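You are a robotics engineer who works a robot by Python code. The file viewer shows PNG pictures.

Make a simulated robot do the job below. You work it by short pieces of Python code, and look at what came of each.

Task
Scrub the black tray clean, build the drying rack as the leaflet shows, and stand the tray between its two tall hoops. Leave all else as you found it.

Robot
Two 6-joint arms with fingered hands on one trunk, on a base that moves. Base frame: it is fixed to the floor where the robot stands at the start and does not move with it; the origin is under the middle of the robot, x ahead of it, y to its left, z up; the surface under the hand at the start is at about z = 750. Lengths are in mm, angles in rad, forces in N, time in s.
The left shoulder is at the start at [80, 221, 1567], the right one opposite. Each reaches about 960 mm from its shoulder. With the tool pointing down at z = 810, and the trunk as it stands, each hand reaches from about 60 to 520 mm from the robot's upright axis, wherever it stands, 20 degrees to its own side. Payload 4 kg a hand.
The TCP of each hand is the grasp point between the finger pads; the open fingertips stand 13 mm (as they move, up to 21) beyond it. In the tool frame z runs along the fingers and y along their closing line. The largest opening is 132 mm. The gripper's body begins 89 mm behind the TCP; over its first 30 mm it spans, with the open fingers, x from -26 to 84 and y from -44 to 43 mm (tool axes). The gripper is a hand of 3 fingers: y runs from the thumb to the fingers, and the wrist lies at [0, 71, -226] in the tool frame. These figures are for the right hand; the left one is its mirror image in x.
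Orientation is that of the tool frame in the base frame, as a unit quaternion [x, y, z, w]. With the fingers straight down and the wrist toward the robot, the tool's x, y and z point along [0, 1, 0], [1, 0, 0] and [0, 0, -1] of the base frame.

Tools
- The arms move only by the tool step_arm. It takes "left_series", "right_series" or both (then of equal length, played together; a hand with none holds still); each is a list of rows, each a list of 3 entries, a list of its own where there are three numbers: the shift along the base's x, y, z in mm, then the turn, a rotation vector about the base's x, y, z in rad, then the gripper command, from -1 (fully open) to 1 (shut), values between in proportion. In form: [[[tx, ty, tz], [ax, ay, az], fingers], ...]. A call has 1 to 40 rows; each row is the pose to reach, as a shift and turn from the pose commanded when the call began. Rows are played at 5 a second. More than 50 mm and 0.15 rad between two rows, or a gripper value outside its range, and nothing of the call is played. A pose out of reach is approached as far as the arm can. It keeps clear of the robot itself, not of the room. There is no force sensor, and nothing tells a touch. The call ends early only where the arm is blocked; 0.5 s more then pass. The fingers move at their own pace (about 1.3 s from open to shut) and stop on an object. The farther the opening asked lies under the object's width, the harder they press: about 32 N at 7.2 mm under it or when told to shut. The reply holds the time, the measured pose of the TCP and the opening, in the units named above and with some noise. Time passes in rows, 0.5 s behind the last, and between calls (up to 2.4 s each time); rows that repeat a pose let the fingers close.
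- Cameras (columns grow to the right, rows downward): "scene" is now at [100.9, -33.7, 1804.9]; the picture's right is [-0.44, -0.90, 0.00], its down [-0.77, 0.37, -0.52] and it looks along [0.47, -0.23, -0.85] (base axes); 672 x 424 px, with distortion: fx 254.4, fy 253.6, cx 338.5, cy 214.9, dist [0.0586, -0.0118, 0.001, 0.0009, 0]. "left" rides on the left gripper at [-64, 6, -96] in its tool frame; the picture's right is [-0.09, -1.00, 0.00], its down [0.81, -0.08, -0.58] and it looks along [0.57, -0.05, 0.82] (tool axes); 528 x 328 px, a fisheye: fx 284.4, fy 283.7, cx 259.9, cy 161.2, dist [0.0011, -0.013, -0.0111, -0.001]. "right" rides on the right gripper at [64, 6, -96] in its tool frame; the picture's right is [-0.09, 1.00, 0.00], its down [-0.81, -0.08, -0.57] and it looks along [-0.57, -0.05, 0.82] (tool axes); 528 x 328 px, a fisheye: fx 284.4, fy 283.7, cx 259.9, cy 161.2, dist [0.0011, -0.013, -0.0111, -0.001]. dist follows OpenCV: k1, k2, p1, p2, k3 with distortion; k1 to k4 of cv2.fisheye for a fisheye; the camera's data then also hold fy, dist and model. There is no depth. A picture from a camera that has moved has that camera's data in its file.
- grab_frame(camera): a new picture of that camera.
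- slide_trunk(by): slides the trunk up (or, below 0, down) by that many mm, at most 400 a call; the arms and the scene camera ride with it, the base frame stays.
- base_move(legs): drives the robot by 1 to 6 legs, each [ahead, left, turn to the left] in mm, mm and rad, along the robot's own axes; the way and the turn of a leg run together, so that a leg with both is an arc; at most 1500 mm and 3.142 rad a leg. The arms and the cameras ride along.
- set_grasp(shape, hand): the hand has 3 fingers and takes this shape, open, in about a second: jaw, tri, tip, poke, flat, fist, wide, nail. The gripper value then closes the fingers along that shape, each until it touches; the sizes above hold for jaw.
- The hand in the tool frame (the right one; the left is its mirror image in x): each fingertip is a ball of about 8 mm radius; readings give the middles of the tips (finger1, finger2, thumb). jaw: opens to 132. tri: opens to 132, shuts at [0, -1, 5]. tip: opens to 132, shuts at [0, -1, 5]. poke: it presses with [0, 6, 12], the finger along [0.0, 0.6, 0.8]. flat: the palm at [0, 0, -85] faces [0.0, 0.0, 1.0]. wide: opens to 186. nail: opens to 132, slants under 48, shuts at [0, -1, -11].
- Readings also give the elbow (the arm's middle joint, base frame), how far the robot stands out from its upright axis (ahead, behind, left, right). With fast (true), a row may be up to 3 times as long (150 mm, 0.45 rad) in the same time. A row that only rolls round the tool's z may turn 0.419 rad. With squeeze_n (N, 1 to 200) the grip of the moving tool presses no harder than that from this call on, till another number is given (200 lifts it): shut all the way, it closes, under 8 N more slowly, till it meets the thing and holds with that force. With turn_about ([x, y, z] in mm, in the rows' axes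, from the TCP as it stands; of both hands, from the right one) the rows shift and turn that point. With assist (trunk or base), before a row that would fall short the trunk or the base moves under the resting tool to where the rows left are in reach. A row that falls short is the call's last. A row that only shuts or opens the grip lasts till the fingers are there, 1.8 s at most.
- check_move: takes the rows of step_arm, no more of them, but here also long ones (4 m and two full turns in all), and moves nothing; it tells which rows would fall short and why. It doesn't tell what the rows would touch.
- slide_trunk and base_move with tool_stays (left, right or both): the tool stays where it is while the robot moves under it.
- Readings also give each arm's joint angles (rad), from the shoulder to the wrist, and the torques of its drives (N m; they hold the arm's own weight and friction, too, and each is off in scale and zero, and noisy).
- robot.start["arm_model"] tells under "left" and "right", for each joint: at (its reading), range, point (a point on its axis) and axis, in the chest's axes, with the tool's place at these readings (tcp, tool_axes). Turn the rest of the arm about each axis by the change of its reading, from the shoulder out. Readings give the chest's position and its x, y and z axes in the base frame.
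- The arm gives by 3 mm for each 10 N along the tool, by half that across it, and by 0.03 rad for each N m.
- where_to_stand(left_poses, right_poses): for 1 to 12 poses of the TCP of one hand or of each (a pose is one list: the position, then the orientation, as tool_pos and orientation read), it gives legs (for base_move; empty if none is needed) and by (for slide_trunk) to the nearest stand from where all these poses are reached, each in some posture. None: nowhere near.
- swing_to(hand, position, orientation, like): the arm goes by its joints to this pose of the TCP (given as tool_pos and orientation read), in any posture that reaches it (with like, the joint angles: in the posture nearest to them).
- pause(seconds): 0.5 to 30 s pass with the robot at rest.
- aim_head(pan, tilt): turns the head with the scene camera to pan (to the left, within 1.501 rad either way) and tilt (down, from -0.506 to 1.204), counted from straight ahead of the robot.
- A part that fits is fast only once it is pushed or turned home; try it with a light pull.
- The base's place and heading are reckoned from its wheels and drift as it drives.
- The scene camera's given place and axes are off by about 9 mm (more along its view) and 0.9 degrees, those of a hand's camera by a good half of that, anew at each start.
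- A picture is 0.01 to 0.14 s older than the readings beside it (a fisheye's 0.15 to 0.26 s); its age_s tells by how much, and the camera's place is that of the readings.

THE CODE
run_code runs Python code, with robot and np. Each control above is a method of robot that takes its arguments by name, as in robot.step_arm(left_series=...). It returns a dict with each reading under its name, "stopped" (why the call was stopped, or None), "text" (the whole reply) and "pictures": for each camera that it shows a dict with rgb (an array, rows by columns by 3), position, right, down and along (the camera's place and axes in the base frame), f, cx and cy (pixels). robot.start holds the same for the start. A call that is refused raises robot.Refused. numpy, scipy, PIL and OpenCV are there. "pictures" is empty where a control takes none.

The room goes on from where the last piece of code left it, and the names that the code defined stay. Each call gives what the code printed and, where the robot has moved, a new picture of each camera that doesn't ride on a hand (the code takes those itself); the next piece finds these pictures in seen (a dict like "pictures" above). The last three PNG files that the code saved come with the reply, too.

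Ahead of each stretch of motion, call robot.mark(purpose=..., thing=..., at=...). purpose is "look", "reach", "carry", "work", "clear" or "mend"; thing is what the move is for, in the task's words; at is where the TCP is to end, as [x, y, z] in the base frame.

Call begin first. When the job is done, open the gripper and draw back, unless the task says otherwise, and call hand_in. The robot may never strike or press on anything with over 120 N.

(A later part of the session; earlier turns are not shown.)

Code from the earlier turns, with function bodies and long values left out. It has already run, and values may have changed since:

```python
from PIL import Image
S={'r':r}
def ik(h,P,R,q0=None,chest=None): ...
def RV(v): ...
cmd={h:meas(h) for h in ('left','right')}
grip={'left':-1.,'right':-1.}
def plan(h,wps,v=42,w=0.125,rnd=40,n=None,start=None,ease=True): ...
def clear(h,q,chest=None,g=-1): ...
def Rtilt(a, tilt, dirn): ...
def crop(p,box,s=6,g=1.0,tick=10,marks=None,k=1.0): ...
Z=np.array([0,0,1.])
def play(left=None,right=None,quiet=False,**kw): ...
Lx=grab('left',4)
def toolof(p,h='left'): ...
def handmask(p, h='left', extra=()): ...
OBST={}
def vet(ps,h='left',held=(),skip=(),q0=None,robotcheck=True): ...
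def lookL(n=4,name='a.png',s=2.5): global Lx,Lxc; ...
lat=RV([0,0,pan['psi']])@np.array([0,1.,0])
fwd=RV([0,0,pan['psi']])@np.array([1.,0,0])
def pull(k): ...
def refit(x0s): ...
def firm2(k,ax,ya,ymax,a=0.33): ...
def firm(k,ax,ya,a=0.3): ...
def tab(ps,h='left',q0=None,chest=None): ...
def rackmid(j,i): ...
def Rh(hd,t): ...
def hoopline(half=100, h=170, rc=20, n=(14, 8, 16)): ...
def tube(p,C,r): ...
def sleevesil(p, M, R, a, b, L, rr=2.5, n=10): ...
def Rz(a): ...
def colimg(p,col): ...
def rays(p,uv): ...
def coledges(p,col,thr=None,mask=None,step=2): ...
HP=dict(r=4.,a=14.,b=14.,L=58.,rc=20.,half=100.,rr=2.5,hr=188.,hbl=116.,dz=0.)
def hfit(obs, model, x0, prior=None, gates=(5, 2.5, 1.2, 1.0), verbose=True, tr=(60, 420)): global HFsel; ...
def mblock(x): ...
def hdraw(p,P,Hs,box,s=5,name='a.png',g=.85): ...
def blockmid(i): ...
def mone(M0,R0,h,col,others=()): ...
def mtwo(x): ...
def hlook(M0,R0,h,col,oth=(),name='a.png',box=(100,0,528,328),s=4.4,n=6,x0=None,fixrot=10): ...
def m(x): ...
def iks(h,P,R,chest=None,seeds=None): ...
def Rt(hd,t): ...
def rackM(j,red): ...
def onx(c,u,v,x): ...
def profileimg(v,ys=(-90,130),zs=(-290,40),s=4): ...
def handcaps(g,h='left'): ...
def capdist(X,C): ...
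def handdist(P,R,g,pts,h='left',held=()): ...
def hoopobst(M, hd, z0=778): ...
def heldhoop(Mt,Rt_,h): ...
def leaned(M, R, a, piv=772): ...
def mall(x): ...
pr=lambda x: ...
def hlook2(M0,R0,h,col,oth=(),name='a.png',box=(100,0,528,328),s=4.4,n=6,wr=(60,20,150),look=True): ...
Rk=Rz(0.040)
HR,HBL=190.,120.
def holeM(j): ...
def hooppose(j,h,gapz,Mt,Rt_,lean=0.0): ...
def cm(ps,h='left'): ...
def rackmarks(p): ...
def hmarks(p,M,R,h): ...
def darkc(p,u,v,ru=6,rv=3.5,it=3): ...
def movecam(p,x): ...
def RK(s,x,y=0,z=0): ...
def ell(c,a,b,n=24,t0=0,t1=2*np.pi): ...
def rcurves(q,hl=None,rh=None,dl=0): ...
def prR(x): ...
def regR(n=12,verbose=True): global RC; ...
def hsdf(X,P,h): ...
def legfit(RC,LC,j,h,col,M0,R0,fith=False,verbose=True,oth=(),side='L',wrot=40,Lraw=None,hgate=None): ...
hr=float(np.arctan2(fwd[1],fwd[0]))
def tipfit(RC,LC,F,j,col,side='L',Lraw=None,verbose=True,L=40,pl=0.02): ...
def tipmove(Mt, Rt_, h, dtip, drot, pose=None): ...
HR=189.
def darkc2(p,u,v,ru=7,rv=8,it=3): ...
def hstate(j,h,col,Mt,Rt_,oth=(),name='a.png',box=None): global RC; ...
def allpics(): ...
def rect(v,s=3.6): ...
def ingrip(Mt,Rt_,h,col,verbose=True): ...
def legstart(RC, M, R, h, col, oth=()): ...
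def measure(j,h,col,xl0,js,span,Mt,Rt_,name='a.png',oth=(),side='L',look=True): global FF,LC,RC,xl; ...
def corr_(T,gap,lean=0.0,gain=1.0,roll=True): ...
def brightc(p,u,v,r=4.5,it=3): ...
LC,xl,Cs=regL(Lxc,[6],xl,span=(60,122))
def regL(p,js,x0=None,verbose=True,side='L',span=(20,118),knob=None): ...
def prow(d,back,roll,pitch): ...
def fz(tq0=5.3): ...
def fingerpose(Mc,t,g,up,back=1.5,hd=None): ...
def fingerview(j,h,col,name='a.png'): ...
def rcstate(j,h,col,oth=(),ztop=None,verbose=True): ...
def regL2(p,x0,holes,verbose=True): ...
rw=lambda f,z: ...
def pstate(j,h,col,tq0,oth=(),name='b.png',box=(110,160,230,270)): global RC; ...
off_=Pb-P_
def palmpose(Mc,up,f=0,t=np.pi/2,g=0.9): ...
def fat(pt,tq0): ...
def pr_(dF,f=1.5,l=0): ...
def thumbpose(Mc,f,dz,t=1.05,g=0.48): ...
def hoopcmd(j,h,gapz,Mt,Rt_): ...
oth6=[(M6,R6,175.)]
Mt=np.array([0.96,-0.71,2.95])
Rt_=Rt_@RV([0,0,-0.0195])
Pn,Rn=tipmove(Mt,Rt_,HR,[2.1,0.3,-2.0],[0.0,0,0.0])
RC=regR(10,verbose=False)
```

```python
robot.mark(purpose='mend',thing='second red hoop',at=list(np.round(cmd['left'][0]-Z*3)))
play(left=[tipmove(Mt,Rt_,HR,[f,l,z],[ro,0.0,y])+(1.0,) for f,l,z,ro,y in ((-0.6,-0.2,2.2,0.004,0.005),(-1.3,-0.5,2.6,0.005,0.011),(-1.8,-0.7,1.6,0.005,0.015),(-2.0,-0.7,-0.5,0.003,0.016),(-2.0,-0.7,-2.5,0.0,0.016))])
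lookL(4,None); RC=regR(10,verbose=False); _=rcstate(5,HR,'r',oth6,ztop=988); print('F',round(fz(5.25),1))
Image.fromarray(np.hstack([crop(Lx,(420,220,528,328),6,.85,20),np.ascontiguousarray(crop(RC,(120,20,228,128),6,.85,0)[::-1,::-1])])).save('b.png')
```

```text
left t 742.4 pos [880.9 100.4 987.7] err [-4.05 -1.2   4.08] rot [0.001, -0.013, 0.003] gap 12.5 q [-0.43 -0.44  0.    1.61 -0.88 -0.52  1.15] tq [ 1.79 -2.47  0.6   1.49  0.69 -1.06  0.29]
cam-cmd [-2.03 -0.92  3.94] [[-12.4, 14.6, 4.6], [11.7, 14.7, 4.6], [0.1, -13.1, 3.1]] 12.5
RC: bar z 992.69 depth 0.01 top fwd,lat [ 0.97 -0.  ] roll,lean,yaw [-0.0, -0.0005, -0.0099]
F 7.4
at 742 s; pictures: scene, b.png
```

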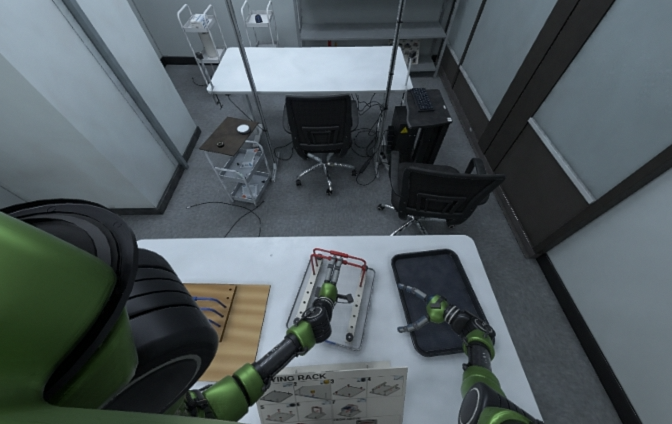

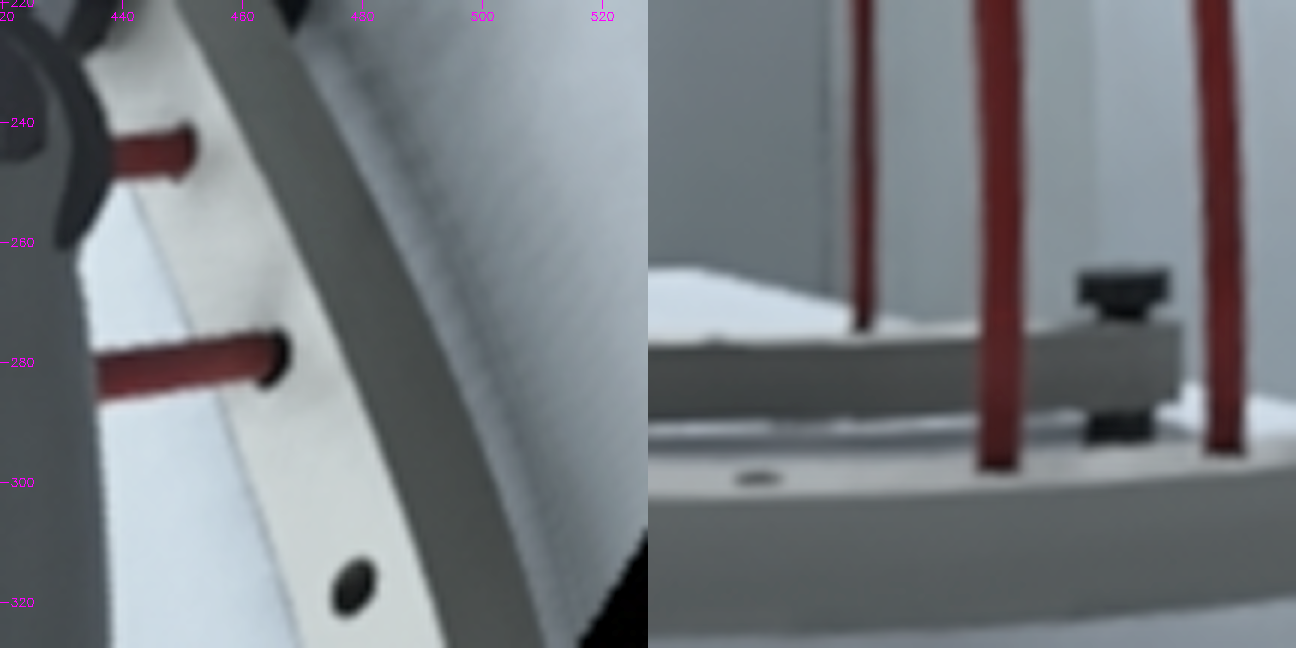

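```python
play(left=[tipmove(Mt,Rt_,HR,[0,0,z],[ro,0.0,0])+(1.0,) for z,ro in ((4,0.002),(7,0.005),(8.4,0.007))])
T1=measure(5,HR,'r',xl,[5,4],(10,85),Mt,Rt_,oth=oth6)
```

```text
left t 743.6 pos [880.  102.1 992. ] err [-4.69  1.81 -0.  ] rot [-0.005, -0.005, 0.005] gap 12.4 q [-0.43 -0.45  0.    1.64 -0.84 -0.54  1.12] tq [-0.03  0.11  0.61  5.53 -0.49  0.36 -0.06]
cam-cmd [-3.42  0.73  0.9 ] [[-12.4, 13.8, 4.8], [12.7, 13.9, 4.6], [0.3, -13.9, 4.3]] 12.4
fit [7.463, -4.486, 2.898, -0.0, -0.0, -0.0] rms 0.12
points [4] res [0.2, -0.03]
hfit [0.632, -0.385, -0.58, 0.005, 0.002, 0.003, 189.001, -0.442, -0.189, 0.0, 0.013, 0.019, 2.041, -1.071, 1.027] n [602, 547] of [611, 643] rms 0.47
tips (fwd,lat,up) L [ 0.43 -0.19  3.29] R [-1.06 -0.4   0.38] roll,lean,yaw [0.0145, -0.006, -0.009]
hfit [0.033, 0.235, -3.831, -0.02, 0.001, -0.3, -0.15] n [155, 67] of [155, 71] rms 0.28
local tips (fwd,lat,up) L [ 0.46  0.05 -0.54] R [-0.93 -0.18  0.63]
at 744 s; pictures: scene, a.png
```

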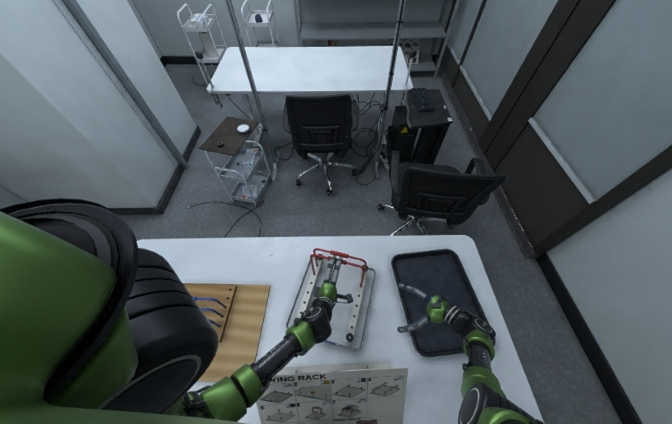

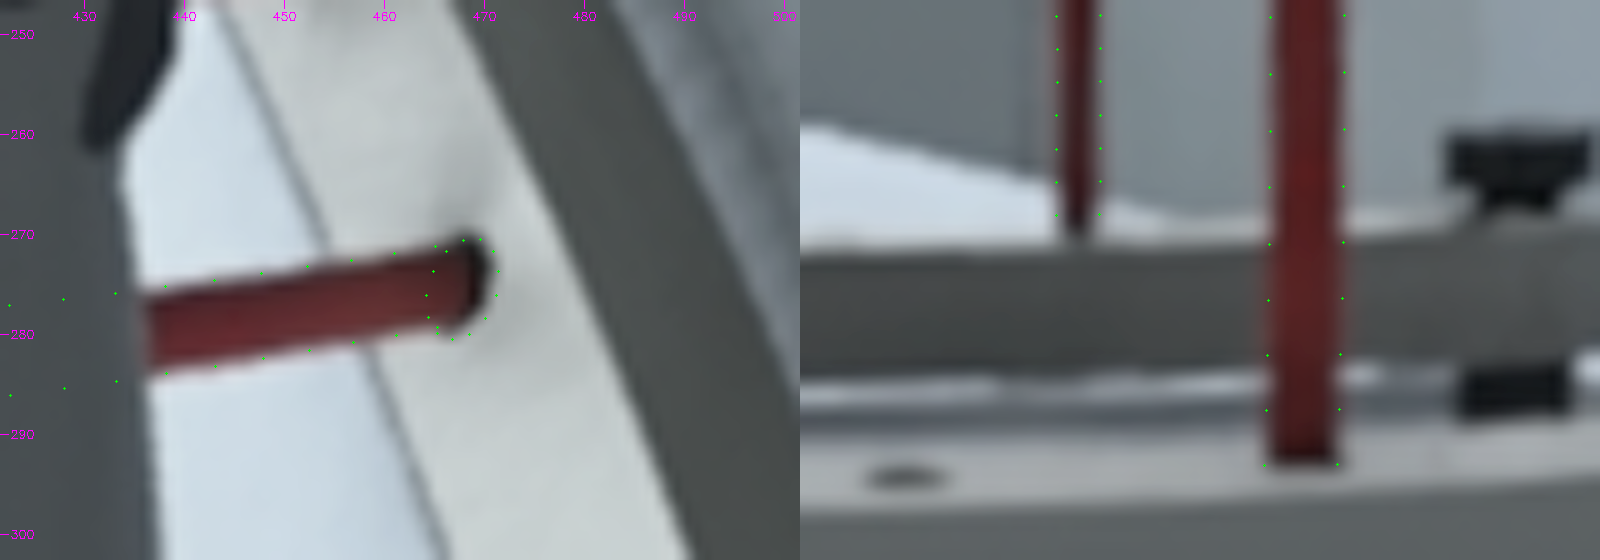

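```python
robot.mark(purpose='carry',thing='second red hoop',at=list(np.round(cmd['left'][0]-Z*21)))
play(left=[tipmove(Mt,Rt_,HR,[f,0,z],[0.0,0.0,y])+(1.0,) for f,z,y in ((0.1,-1.5,0.002),(0.2,-3.0,0.003),(0.2,-4.8,0.003),(0.2,-7.0,0.003))])
lookL(4,None); RC=regR(10,verbose=False); _=rcstate(5,HR,'r',oth6,ztop=988); print('F',round(fz(5.25),1))
Image.fromarray(np.hstack([crop(Lx,(420,220,528,328),6,.85,20),np.ascontiguousarray(crop(RC,(120,20,228,128),6,.85,0)[::-1,::-1])])).save('b.png')
```

```text
left t 745.2 pos [880.2 101.2 984.7] err [-4.7   0.95 -0.3 ] rot [-0.005, -0.005, 0.002] gap 12.4 q [-0.43 -0.44  0.    1.61 -0.87 -0.53  1.16] tq [-0.57  0.95  0.59  5.15 -0.64  0.33 -0.03]
cam-cmd [-3.85  1.67 -0.71] [[-12.4, 13.8, 4.8], [12.7, 13.9, 4.6], [0.3, -13.9, 4.3]] 12.4
RC: bar z 986.66 depth 6.04 top fwd,lat [ 0.05 -0.01] roll,lean,yaw [-0.0, -0.0013, -0.0072]
F 0.2
at 747 s; pictures: scene, b.png
```

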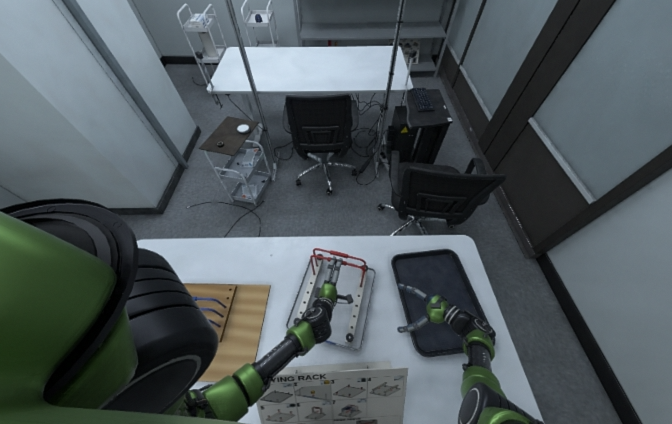

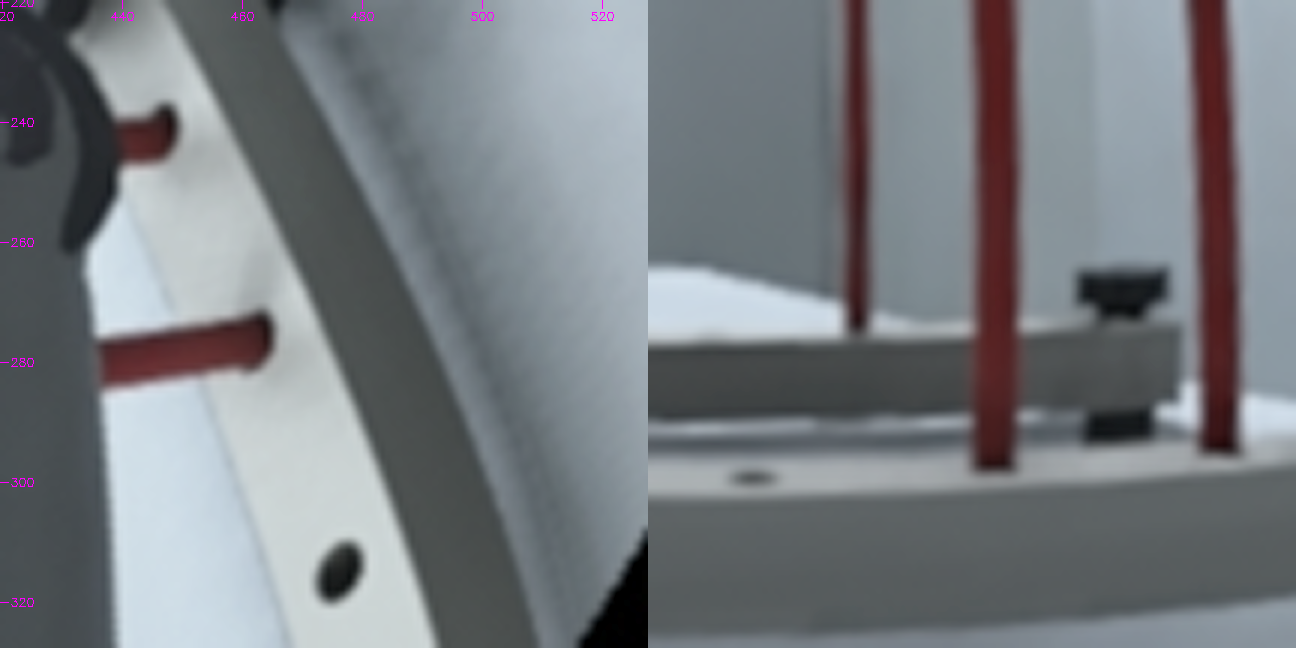

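```python
Pb,Rb0=cmd['left'][0].copy(),cmd['left'][1].copy(); g0=1.0
rows=[(Pb-Z*d,RV(-fwd*ro)@Rb0,1.0) for d,ro in ((4,0.002),(8.5,0.004),(13,0.006),(17,0.006),(21,0.006),(24,0.006))]
ok=vet(rows,skip=('rack6',))
robot.mark(purpose='work',thing='second red hoop',at=list(np.round(Pb-Z*13)))
if ok:
    play(left=rows,squeeze_n=24)
    RC=regR(10,verbose=False); _=rcstate(5,HR,'r',oth6); print('F',round(fz(5.2),1))
    play(left=[(Pb-Z*d,rows[-1][1],1.0) for d in (19,14,11)])
    RC=regR(10,verbose=False); _=rcstate(5,HR,'r',oth6); print('F',round(fz(5.2),1),S['r']['left_fingertips'])
```

```text
left rows 6 worst err 0.0 max jump 0.03 end [-0.41 -0.39  0.    1.49 -0.93 -0.48  1.22] min [-0.41 -0.42  0.    1.49 -0.93 -0.52  1.13] max [-0.41 -0.39  0.    1.58 -0.85 -0.48  1.22]
  leaf 33 arms 179 {} every row is in reach
left t 751.3 pos [882.4 100.6 967.4] err [-2.5   0.35  6.4 ] rot [-0.01, -0.018, 0.004] gap 13.1 q [-0.42 -0.41  0.    1.51 -0.97 -0.48  1.26] tq [-1.44 -3.19  0.58 -1.28  1.28 -0.06 -0.27]
RC: bar z 974.98 depth 17.72 top fwd,lat [ 2.5  -0.03] roll,lean,yaw [0.0, 0.011, 0.0001]
F 13.0
left t 752.5 pos [880.5 101.6 973.4] err [-4.4   1.35 -0.6 ] rot [-0.002, -0.005, 0.005] gap 13.2 q [-0.43 -0.43  0.    1.56 -0.91 -0.5   1.2 ] tq [ 0.1   0.1   0.57  5.27 -0.42  0.39 -0.05]
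RC: bar z 978.28 depth 14.42 top fwd,lat [0.17 0.  ] roll,lean,yaw [0.0, 0.0013, -0.0031]
F -0.1 [[-11.5, 14.9, 5.0], [12.3, 15.7, 5.1], [0.6, -11.7, 1.8]]
at 752 s; pictures: scene
```

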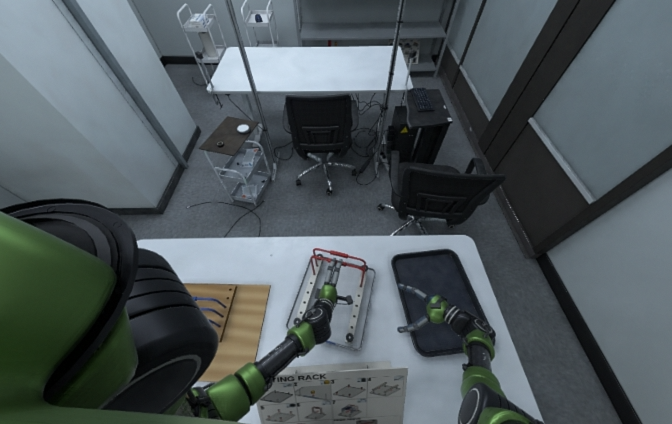

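```python
OBST['rack5']=hoopobst(holeM(5)+Z*170+off_,hr,804)
def bluegrip(i,tau,hd=0.041):
    R=Rtilt(hd,-tau,hd); return blockmid(i)+np.array([-0.5,-2.0,1.0])-R@np.array([0,0,4.0]),R
def inhand(tau): # hoop frame (fwd,left,up at the block) in the tool frame
    R=Rtilt(0,-tau,0); return np.array([0,0,4.0]),R.T
def bluerack(j,gapz,Mt,Rt_,lean=0.0,dx=np.array([-3.0,2.0,0.5])):
    Rw=Rz(hr+0.008)@RV([0,lean,0]); Mw=holeM(j)+Z*gapz+Rw[:,2]*HBL; T=Rw@Rz(np.pi)@Rt_.T; return Mw-T@Mt+dx,T
HBL=119.
for i,j,tau in ((3,4,0.28),(2,3,0.2),(1,2,0.2),(0,1,0.0)):
    Pg,Rg=bluegrip(i,tau); q0,e=ik('left',Pg,Rg,np.array([1.2,.3,0,1,-.5,-1.7,-.9])); q1_,e1=ik('left',Pg+Z*30,Rg,q0)
    M_,R_=inhand(tau); Pr,Rr=bluerack(j,10,M_,R_,-0.07 if j==4 else 0); q2,e2=ik('left',Pr,Rr,np.array([-.2,-.2,0,1.7,-.2,-.8,-2.7])); q3,e3=ik('left',Pr-Z*35,Rr,q2)
    print(i,np.round(Pg),np.round(q0,2),round(e,1),'up',np.round(q1_[5],2),round(e1,1),'| rack',np.round(Pr),np.round(q2,2),round(e2,1),'low',np.round(q3,2),int(clear('left',q3,None,.8)['leaf']))
    print('   neighbour',round(handdist(Pg,Rg,0.74,OBST['hoop%d'%(i-1)])-4,1) if i else '', 'own',round(handdist(Pg,Rg,0.74,OBST['hoop%d'%i])-4,1),'red',[round(handdist(*bluerack(j,gz,M_,R_,le),0.83,OBST['rack5'])-4,1) for gz,le in ((10,-.07),(0,-.07),(-8,-.07),(-14,-.04),(-19,-.03))])
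```

```text
3 [746. 635. 884.] [ 1.1   0.71  0.    0.21 -0.64 -1.69 -0.6 ] 2.5 up -1.69 9.3 | rack [838. 112. 937.] [-0.32 -0.43  0.    1.82 -0.77 -0.5  -2.24] 0.0 low [-0.32 -0.4   0.    1.69 -0.91 -0.44 -2.08] 79
   neighbour 3.2 own 0.9 red [np.float64(2.8), np.float64(-0.5), np.float64(-1.0), np.float64(-6.5), np.float64(-5.5)]
2 [711. 633. 885.] [ 1.17  0.42  0.    0.77 -0.66 -1.81 -0.82] 0.0 up -1.91 0.0 | rack [808. 118. 937.] [-0.32 -0.45  0.    1.89 -0.52 -0.65 -2.46] 0.0 low [-0.32 -0.42  0.    1.76 -0.59 -0.57 -2.37] 91
   neighbour 2.1 own 1.3 red [np.float64(35.3), np.float64(33.8), np.float64(33.8), np.float64(28.7), np.float64(27.8)]
1 [676. 632. 885.] [ 1.23  0.33  0.    0.91 -0.7  -1.82 -0.89] 0.0 up -1.91 0.0 | rack [768. 125. 937.] [-0.41 -0.54  0.    1.94 -0.63 -0.66 -2.3 ] 0.0 low [-0.41 -0.51  0.    1.82 -0.71 -0.59 -2.2 ] 76
   neighbour 2.1 own 1.3 red [np.float64(74.6), np.float64(73.8), np.float64(73.8), np.float64(68.5), np.float64(67.3)]
0 [640. 630. 885.] [ 1.38  0.16  0.    1.2  -0.61 -1.72 -1.05] 0.0 up -1.8 0.0 | rack [730. 133. 937.] [-0.39 -0.54  0.    2.   -0.4  -0.85 -2.5 ] 0.0 low [-0.39 -0.52  0.    1.88 -0.43 -0.77 -2.45] 93
   neighbour  own 2.1 red [np.float64(102.7), np.float64(102.7), np.float64(102.8), np.float64(98.3), np.float64(97.4)]
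at 752 s; pictures: none, as the robot has not moved
```

```python
def Rblue(hd,tau,phi): return Rz(hd)@RV([phi,0,0])@Rtilt(0,-tau,0)
def bluegrip(i,tau,phi,hd=0.041):
    R=Rblue(hd,tau,phi); return blockmid(i)+np.array([-0.5,-2.0,1.0])-R@np.array([0,0,4.0]),R
def inhand(tau,phi): return np.array([0,0,4.0]),Rblue(0,tau,phi).T
for i,j,tau,phi in ((3,4,0.28,0.08),(3,4,0.28,0.12),(3,4,0.25,0.1),(2,3,0.2,0.1),(1,2,0.2,0.1),(0,1,0.0,0.1)):
    Pg,Rg=bluegrip(i,tau,phi); q0,e=ik('left',Pg,Rg,np.array([1.2,.3,0,1,-.5,-1.7,-.9])); q1_,e1=ik('left',Pg+Z*35,Rg,q0)
    M_,R_=inhand(tau,phi); Pr,Rr=bluerack(j,10,M_,R_,-0.07 if j==4 else 0); q2,e2=ik('left',Pr,Rr,np.array([-.2,-.2,0,1.7,-.2,-.8,-2.7])); q3,e3=ik('left',Pr-Z*35,Rr,q2)
    print(i,tau,phi,np.round(q0,2),round(e,1),'up',np.round(q1_[5],2),round(e1,1),'| rack',np.round(q2,2),round(e2,1),'low',np.round(q3,2),int(clear('left',q3,None,.8)['leaf']))
```

```text
3 0.28 0.08 [ 1.07  0.6   0.    0.42 -0.67 -1.76 -0.59] 0.0 up -1.93 0.0 | rack [-0.24 -0.44  0.    1.82 -0.61 -0.42 -2.34] 0.0 low [-0.24 -0.41  0.    1.69 -0.76 -0.34 -2.18] 79
3 0.28 0.12 [ 1.06  0.56  0.    0.5  -0.68 -1.78 -0.58] 0.0 up -1.93 0.0 | rack [-0.2  -0.45  0.    1.82 -0.5  -0.38 -2.43] 0.0 low [-0.2  -0.41  0.    1.69 -0.66 -0.3  -2.27] 79
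3 0.25 0.1 [ 1.08  0.52  0.    0.57 -0.67 -1.79 -0.62] 0.0 up -1.93 0.0 | rack [-0.21 -0.43  0.    1.83 -0.47 -0.43 -2.47] 0.0 low [-0.21 -0.4   0.    1.7  -0.59 -0.34 -2.34] 82
2 0.2 0.1 [ 1.14  0.35  0.    0.87 -0.7  -1.81 -0.75] 0.0 up -1.92 0.0 | rack [-0.22 -0.46  0.    1.89 -0.32 -0.56 -2.6 ] 0.0 low [-0.22 -0.44  0.    1.77 -0.38 -0.47 -2.53] 91
1 0.2 0.1 [ 1.2   0.27  0.    0.99 -0.73 -1.81 -0.82] 0.0 up -1.9 0.0 | rack [-0.29 -0.56  0.    1.95 -0.44 -0.55 -2.45] 0.0 low [-0.29 -0.53  0.    1.82 -0.52 -0.47 -2.36] 80
0 0.0 0.1 [ 1.35  0.1   0.    1.27 -0.64 -1.68 -0.98] 0.0 up -1.77 0.0 | rack [-0.27 -0.57  0.    2.01 -0.21 -0.76 -2.65] 0.0 low [-0.27 -0.54  0.    1.89 -0.24 -0.67 -2.62] 97
at 752 s; pictures: none, as the robot has not moved
```

```python
Pb,Rb0=cmd['left'][0].copy(),cmd['left'][1].copy()
TAU,PHI=0.27,0.1
Pg,Rg=bluegrip(3,TAU,PHI)
r0=[(Pb-Z*3.5,Rb0,1.0),(Pb-Z*3,Rb0,0.52)]
wps=[(Pb-fwd*16-Z*1,RV(lat*0.2)@Rb0,0.5),(Pb-fwd*34+Z*22,Rh(hr,1.1),0.55),(Pb-fwd*22+Z*58+lat*40,Rh(hr,0.85),0.6),((905,250,1030),Rh(-0.12,0.72),0.7),((862,400,990),Rh(0,0.6),0.72),((790,560,945),Rblue(0.03,-0.1,0.06),0.73),(Pg+Z*32+np.array([4,-8,0]),Rblue(0.041,0.22,PHI),0.74),(Pg+Z*20,Rg,0.74)]
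ps=r0+plan('left',wps,v=42,w=0.12,rnd=22,start=r0[-1]); ok=vet(ps,skip=('rack5',)); print(ok,len(ps)); print([int(round(handdist(*q,OBST['rack5'])-4)) for q in ps]); tab(ps)
```

```text
left rows 23 worst err 0.0 max jump 0.23 end [ 1.07  0.48  0.    0.7  -0.7  -1.88 -0.68] min [-0.42 -0.48  0.    0.7  -0.89 -1.97 -0.8 ] max [ 1.07  0.48  0.    2.09  0.   -0.5   1.18]
  leaf 39 arms 182 {'hoop2': (14, 22), 'hoop3': (4, 22), 'rack6': (16, 0)} every row is in reach
True 23
[-11, 3, 3, 5, 13, 20, 23, 27, 35, 41, 65, 93, 122, 156, 186, 212, 239, 268, 297, 318, 337, 353, 358]
1 [885 100 971] 2.53 [-0.42 -0.41  1.54 -0.89 -0.5   1.18] 39
2 [885 100 971] 2.53 [-0.42 -0.41  1.54 -0.89 -0.5   1.17] 40
3 [880 101 972] 1.41 [-0.42 -0.43  1.6  -0.72 -0.56  1.01] 49
4 [871 103 974] 1.39 [-0.41 -0.46  1.71 -0.49 -0.7   0.79] 66
5 [862 105 982] 1.38 [-0.38 -0.48  1.82 -0.33 -0.86  0.62] 92
6 [856 108 993] 1.38 [-0.34 -0.48  1.93 -0.21 -1.04  0.49] 116
7 [ 858  118 1007] 1.38 [-0.26 -0.46  2.01 -0.11 -1.25  0.34] 123
8 [ 867  137 1024] 1.38 [-0.13 -0.4   2.08 -0.04 -1.47  0.21] 126
9 [ 880  173 1031] 1.4 [ 0.02 -0.35  2.09 -0.01 -1.63  0.07] 127
10 [ 893  213 1031] 1.43 [ 0.17 -0.3   2.07  0.   -1.7  -0.05] 127
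11 [ 902  253 1028] 1.45 [ 0.31 -0.25  2.04  0.   -1.77 -0.16] 128
12 [ 893  293 1019] 1.49 [ 0.43 -0.25  2.02 -0.   -1.78 -0.26] 126
13 [ 881  332 1008] 1.52 [ 0.56 -0.24  1.99 -0.01 -1.79 -0.35] 123
14 [870 371 998] 1.55 [ 0.68 -0.22  1.95 -0.03 -1.79 -0.45] 121
15 [857 410 987] 1.57 [ 0.78 -0.18  1.89 -0.07 -1.82 -0.53] 121
16 [841 447 977] 1.57 [ 0.86 -0.11  1.81 -0.16 -1.89 -0.61] 124
17 [824 484 966] 1.58 [ 0.92 -0.03  1.71 -0.25 -1.94 -0.69] 128
18 [808 521 956] 1.59 [ 0.97  0.05  1.58 -0.35 -1.97 -0.75] 134
19 [791 557 945] 1.59 [ 1.01  0.14  1.44 -0.46 -1.97 -0.79] 144
20 [776 584 935] 1.61 [ 1.03  0.22  1.28 -0.55 -1.97 -0.8 ] 160
21 [761 608 924] 1.62 [ 1.05  0.31  1.08 -0.63 -1.95 -0.78] 183
22 [750 628 914] 1.63 [ 1.07  0.41  0.86 -0.69 -1.92 -0.73] 213
23 [746 634 904] 1.64 [ 1.07  0.48  0.7  -0.7  -1.88 -0.68] 236
at 752 s; pictures: scene
```

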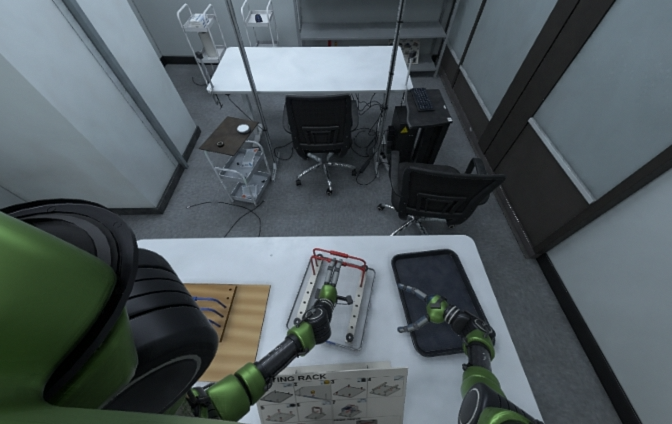

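```python
ps=[(p,R,1.0 if i==0 else 0.52 if i<9 else 0.74) for i,(p,R,g) in enumerate(ps)]
robot.mark(purpose='clear',thing='second red hoop',at=list(np.round(ps[6][0])))
if ok:
    play(left=ps[:2],quiet=True,squeeze_n=10)
    robot.mark(purpose='reach',thing='first blue hoop',at=list(np.round(Pg)))
    play(left=ps[2:])
RC=regR(12,verbose=False); M6,R6=rcstate(6,HR,'r',[(holeM(5)+Z*170,Rz(hr),175.)]); M5,R5_=rcstate(5,HR,'r',[(M6,R6,175.)])
hk=hlook2(blockmid(3),Rk,100,'b',[(blockmid(2),Rk,100,'b'),(blockmid(1),Rk,100,'b'),(blockmid(0),Rk,100,'b')],wr=(300,100,600),box=(0,0,528,328),s=3.6)
```

```text
left t 758.8 pos [742.4 637.4 905. ] err [-4.06  2.95  0.56] rot [0.01, -0.003, -0.0] gap 16.7 q [ 1.08  0.46  0.    0.75 -0.71 -1.88 -0.7 ] tq [-0.54 12.18  0.67  4.06 -0.71 -0.32 -0.03]
RC: bar z 974.15 depth 18.55 top fwd,lat [-5.75  0.01] roll,lean,yaw [0.0001, -0.0326, -0.0052]
RC: bar z 974.88 depth 17.82 top fwd,lat [ 0.06 -0.01] roll,lean,yaw [-0.0, -0.0003, -0.0041]
cam-cmd [-1.97  2.99  1.39] [[-11.3, 16.0, 4.9], [12.1, 15.5, 5.2], [-0.1, -17.8, 4.1]] 16.7
hfit [2.082, 0.161, 3.321, -0.001, 0.021, 0.01, 2.161, -0.255, 3.182] n [763] of [852] rms 0.65
sleeve [747.96 636.95 882.92] in tool [-3.1   9.24 21.01] roll,lean [-0.0009, 0.0211] heading 0.0497
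at 759 s; pictures: scene, a.png
```

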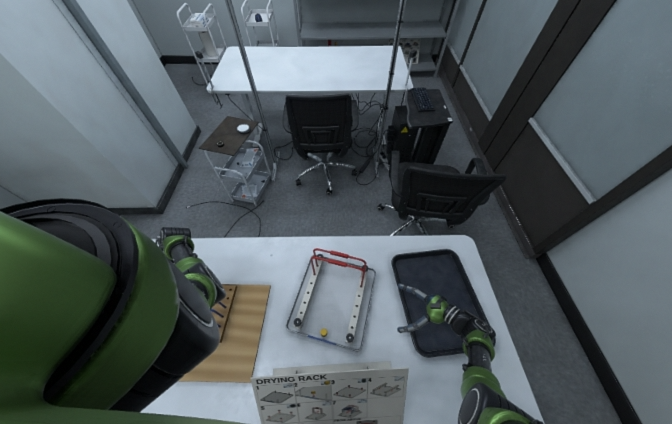

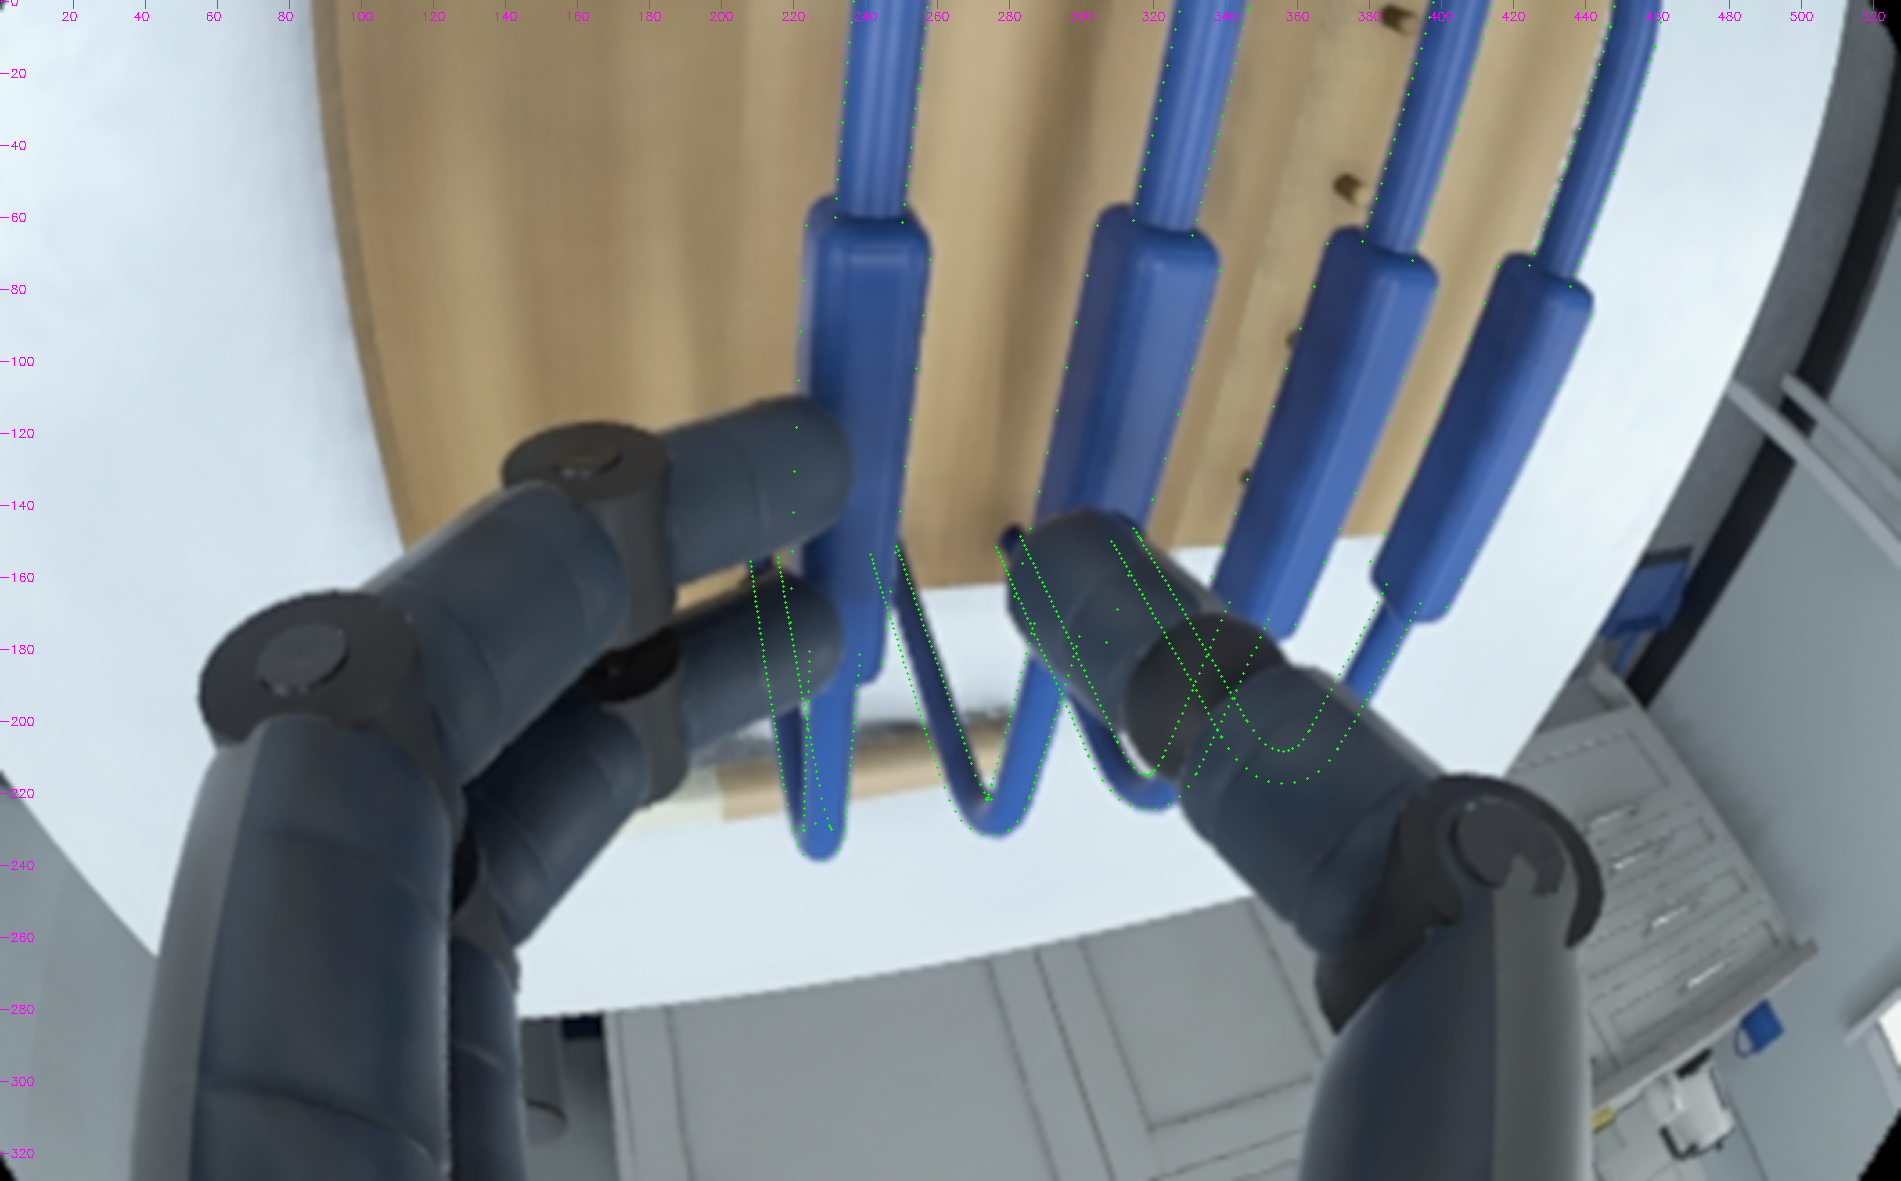

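```python
def blockfit(ids,name='a.png',look=True):
    if look: lookL(6,None)
    p=Lxc; e=coledges(p,'b',mask=handmask(Lx)); M0=blockmid(ids[0]); n=len(ids)
    def m(x):
        Q=RV(x[3:6]); Hs=[]
        for k,i in enumerate(ids):
            M,R=leaned(blockmid(i),Rk,x[7+k]); Hs.append((M0+Q@(M-M0)+x[:3],Q@R,(101.,x[6]),'b'))
        return HP,Hs
    x=hfit([(p,e,'b')],m,np.zeros(7+n),prior=lambda x:np.r_[x[:3]*.1,x[3:6]*np.array([60,60,150 if n>1 else 500]),x[6]*10,x[7:]*np.r_[40,[150]*(n-1)]],gates=(6,4,2,1.2,1.0))
    M,R=m(x)[1][0][:2]; Pt,Tt=toolof(p); print('sleeve',M,'in tool',(M-Pt)@Tt)
    for t in S['r']['left_fingertips']: print('  tip rel sleeve',(Pt+Tt@np.array(t)-M)@R)
    if name: hdraw(p,HP,[(a,b,101.,'b') for a,b,_,_ in m(x)[1]],(100,0,528,328),3.4,name)
    return M,R,(M-Pt)@Tt,Tt.T@R
hk=blockfit([3,2,1,0],look=False)
```

```text
hfit [2.005, 0.593, 2.645, 0.002, 0.01, 0.009, 0.01, -0.001, -0.001, 0.0, -0.0] n [773] of [852] rms 0.24
sleeve [747.78 637.38 882.25] in tool [-2.74  9.27 21.75]
  tip rel sleeve [ 10.72 -10.1   13.62]
  tip rel sleeve [10.28 13.19 15.92]
  tip rel sleeve [-21.73   0.22  24.06]
at 759 s; pictures: a.png
```

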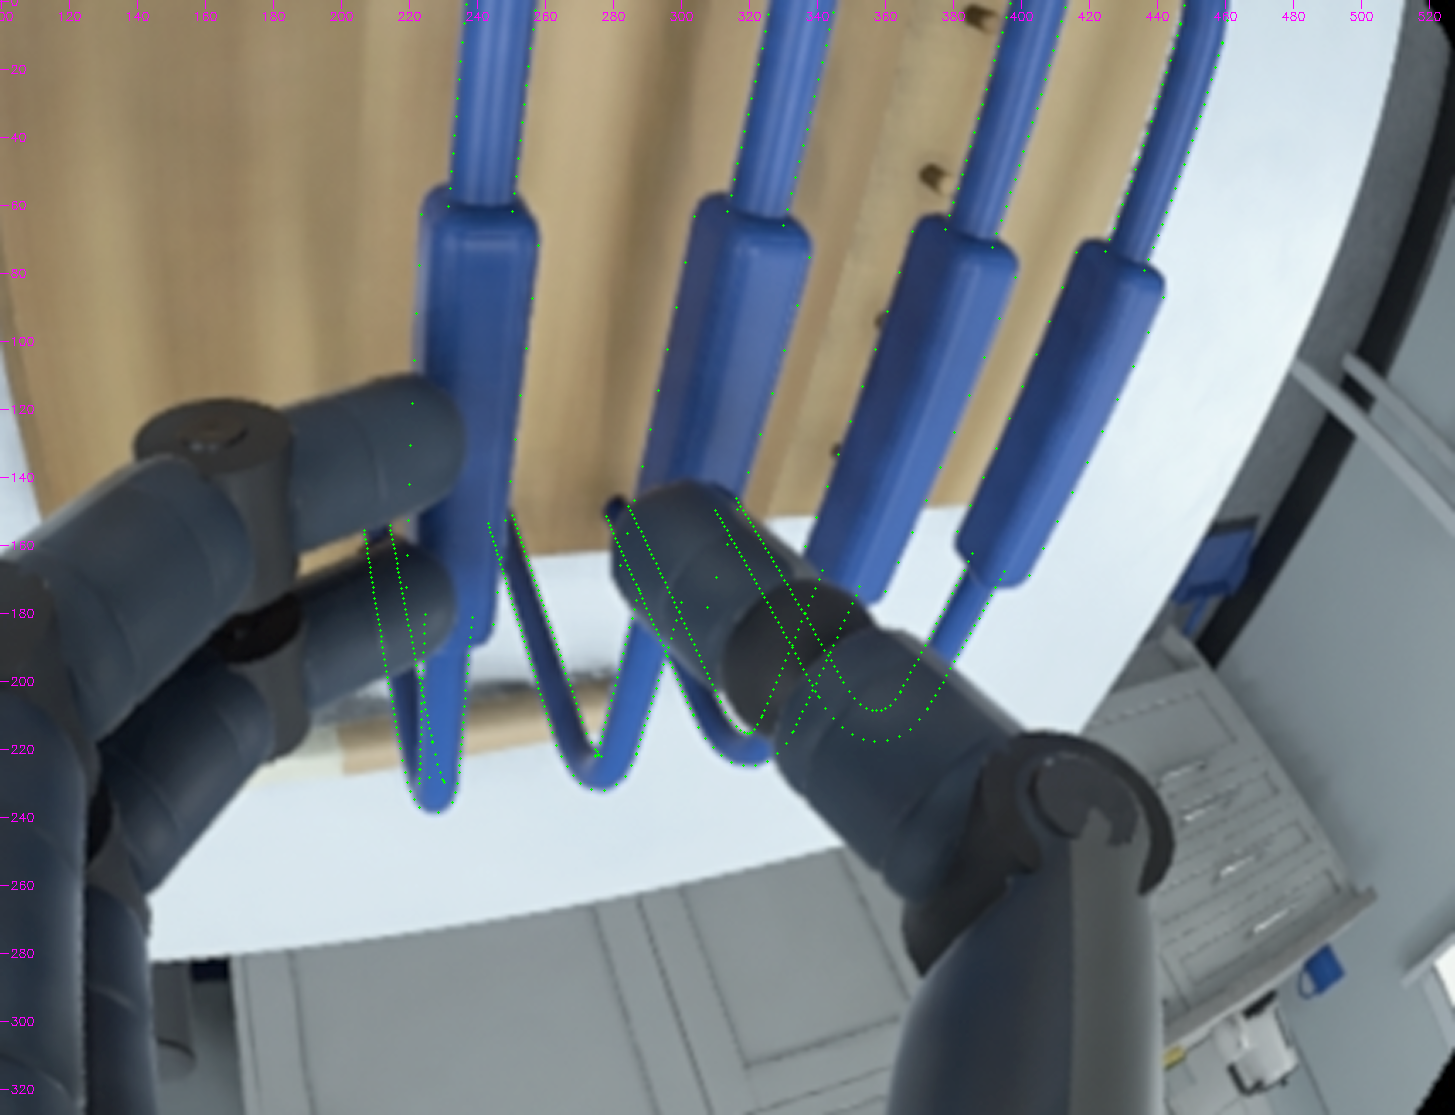

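```python
def tomid(hk,dz=0.0):
    Pt,Tt=toolof(Lxc); t=np.array(S['r']['left_fingertips']); mid=Pt+Tt@(0.25*(t[0]+t[1])+0.5*t[2]); return hk[0]+Z*dz-mid
d=tomid(hk,0.2); P0,R0=cmd['left']; Rg=Rz(0.006)@R0; Pg=P0+d; print(d,Pg)
g0=grip['left']
ps=[(P0+d*np.array([.8,.8,.15]),Rg,g0),(P0+d*np.array([1,1,.45]),Rg,g0),(P0+d*np.array([1,1,.8]),Rg,g0),(Pg,Rg,g0)]
print(cm(ps)); tab(ps)
robot.mark(purpose='reach',thing='first blue hoop',at=list(np.round(Pg)))
if cm(ps).startswith('every'):
    play(left=ps); hk=blockfit([3,2,1,0])
```

```text
[  5.48  -0.56 -19.27] [751.95 633.89 885.17]
every row is in reach
1 [751 634 902] 1.65 [ 1.06  0.5   0.66 -0.69 -1.87 -0.66] 243
2 [752 634 896] 1.65 [ 1.06  0.52  0.6  -0.68 -1.84 -0.63] 250
3 [752 634 889] 1.65 [ 1.06  0.55  0.53 -0.67 -1.81 -0.6 ] 258
4 [752 634 885] 1.65 [ 1.06  0.57  0.48 -0.67 -1.78 -0.58] 264
left t 760.3 pos [747.9 635.1 885.4] err [-4.05  1.21  0.23] rot [0.01, -0.003, -0.006] gap 16.7 q [ 1.07  0.53  0.    0.56 -0.68 -1.79 -0.61] tq [ 0.32 12.34  0.54  4.12 -0.68 -0.52 -0.06]
cam-cmd [-1.41  0.97  0.33] [[-11.3, 16.0, 4.9], [12.1, 15.5, 5.2], [-0.1, -17.8, 4.1]] 16.7
hfit [3.036, -1.133, 2.335, -0.003, 0.009, 0.007, 0.046, -0.003, -0.002, -0.002, -0.001] n [877] of [962] rms 0.27
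sleeve [748.62 635.65 881.94] in tool [ 0.47 -0.87  4.  ]
  tip rel sleeve [ 16.03 -11.18  -6.47]
  tip rel sleeve [15.57 12.09 -4.  ]
  tip rel sleeve [-16.4   -0.97   4.14]
at 760 s; pictures: scene, a.png
```

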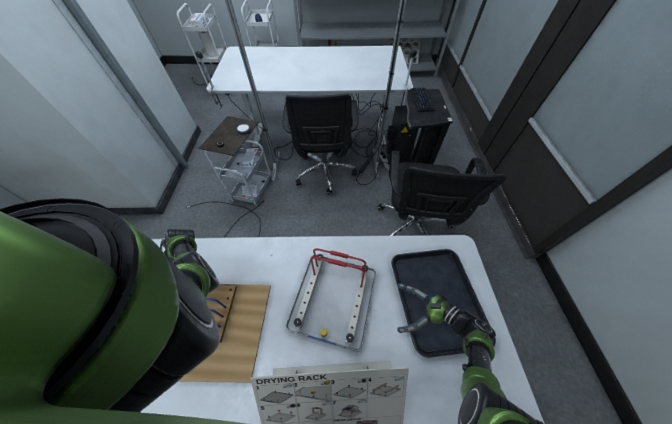

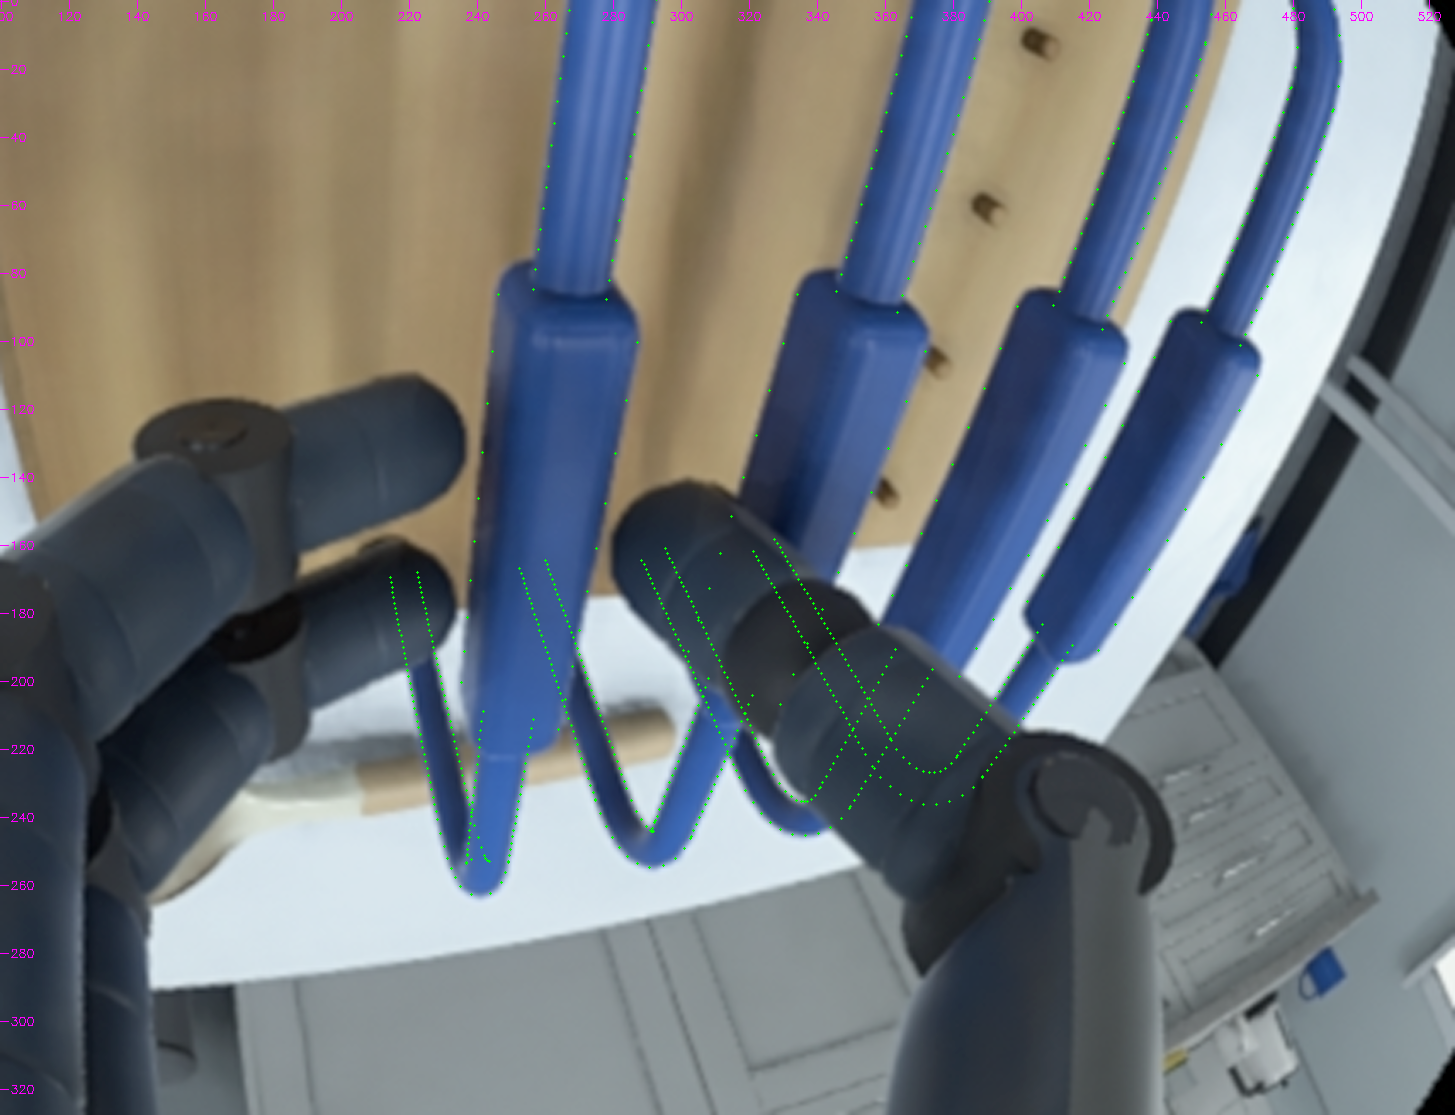

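```python
Pg,Rg=cmd['left']; Pg=Pg+Z*0.6
play(left=[(Pg,Rg,1.0)],squeeze_n=9)
hk=blockfit([3,2,1,0],name=None); Mt,Rt_=hk[2],hk[3]
def tauof(Rt_): d=-Rt_[:,2]; return round(float(np.arctan2(d[1],d[2])),3),round(float(np.arctan2(d[0],d[2])),3)
print('tau,phi',tauof(Rt_),S['r']['left_fingertips'])
if abs(Mt[2]-4)<3 and S['r']['left_finger_gap']>7:
    robot.mark(purpose='carry',thing='first blue hoop',at=list(np.round(Pg+Z*30)))
    play(left=[(Pg+Z*d,Rg,1.0) for d in (3,8,15,23,30)])
    hk2=hlook2(hk[0]+Z*30,hk[1],HBL,'b',[(blockmid(i)+np.array([3,-1,2.3]),Rk,100,'b') for i in (2,1,0)],wr=(100,10,300),box=(100,0,528,328),s=3.4)
    Mt,Rt_=hk2[2],hk2[3]; print('tau,phi',tauof(Rt_))
```

```text
left t 762.1 pos [749.  634.6 886.9] err [-2.95  0.71  1.13] rot [0.009, -0.005, -0.006] gap 10.0 q [ 1.07  0.52  0.    0.57 -0.68 -1.8  -0.62] tq [-0.29 12.08  0.53  4.01 -0.76 -0.7  -0.07]
cam-cmd [-1.77  0.43  0.04] [[-12.2, 13.2, 5.3], [11.9, 12.8, 5.4], [-0.1, -12.9, 3.5]] 10.0
hfit [2.663, -1.913, 2.641, -0.004, 0.005, 0.008, 0.041, 0.003, 0.003, 0.003, 0.001] n [838] of [912] rms 0.25
sleeve [748.91 634.9  882.24] in tool [ 0.23 -0.25  3.82]
  tip rel sleeve [ 12.59 -11.86  -6.21]
  tip rel sleeve [12.29 12.08 -3.47]
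  tip rel sleeve [-12.16  -0.66   3.43]
tau,phi (0.255, -0.118) [[-12.2, 13.2, 5.3], [11.9, 12.8, 5.4], [-0.1, -12.9, 3.5]]
left t 763.8 pos [749.2 635.3 916.6] err [-2.75  1.41  0.83] rot [0.01, -0.003, -0.004] gap 10.1 q [ 1.07  0.44  0.    0.81 -0.71 -1.93 -0.72] tq [ 0.07 12.41  0.61  4.29 -0.64 -0.44 -0.04]
cam-cmd [-2.66  2.02  0.39] [[-12.2, 13.2, 5.3], [11.9, 12.8, 5.4], [-0.4, -12.4, 4.1]] 10.1
hfit [-0.403, 1.174, 1.172, -0.004, 0.143, 0.021, -0.34, 0.42, 0.642] n [706] of [787] rms 0.52
sleeve [748.51 636.07 913.41] in tool [-0.1  -0.02  2.86] roll,lean [-0.0066, 0.1511] heading 0.0678
tau,phi (0.114, -0.119)
at 764 s; pictures: scene, a.png
```

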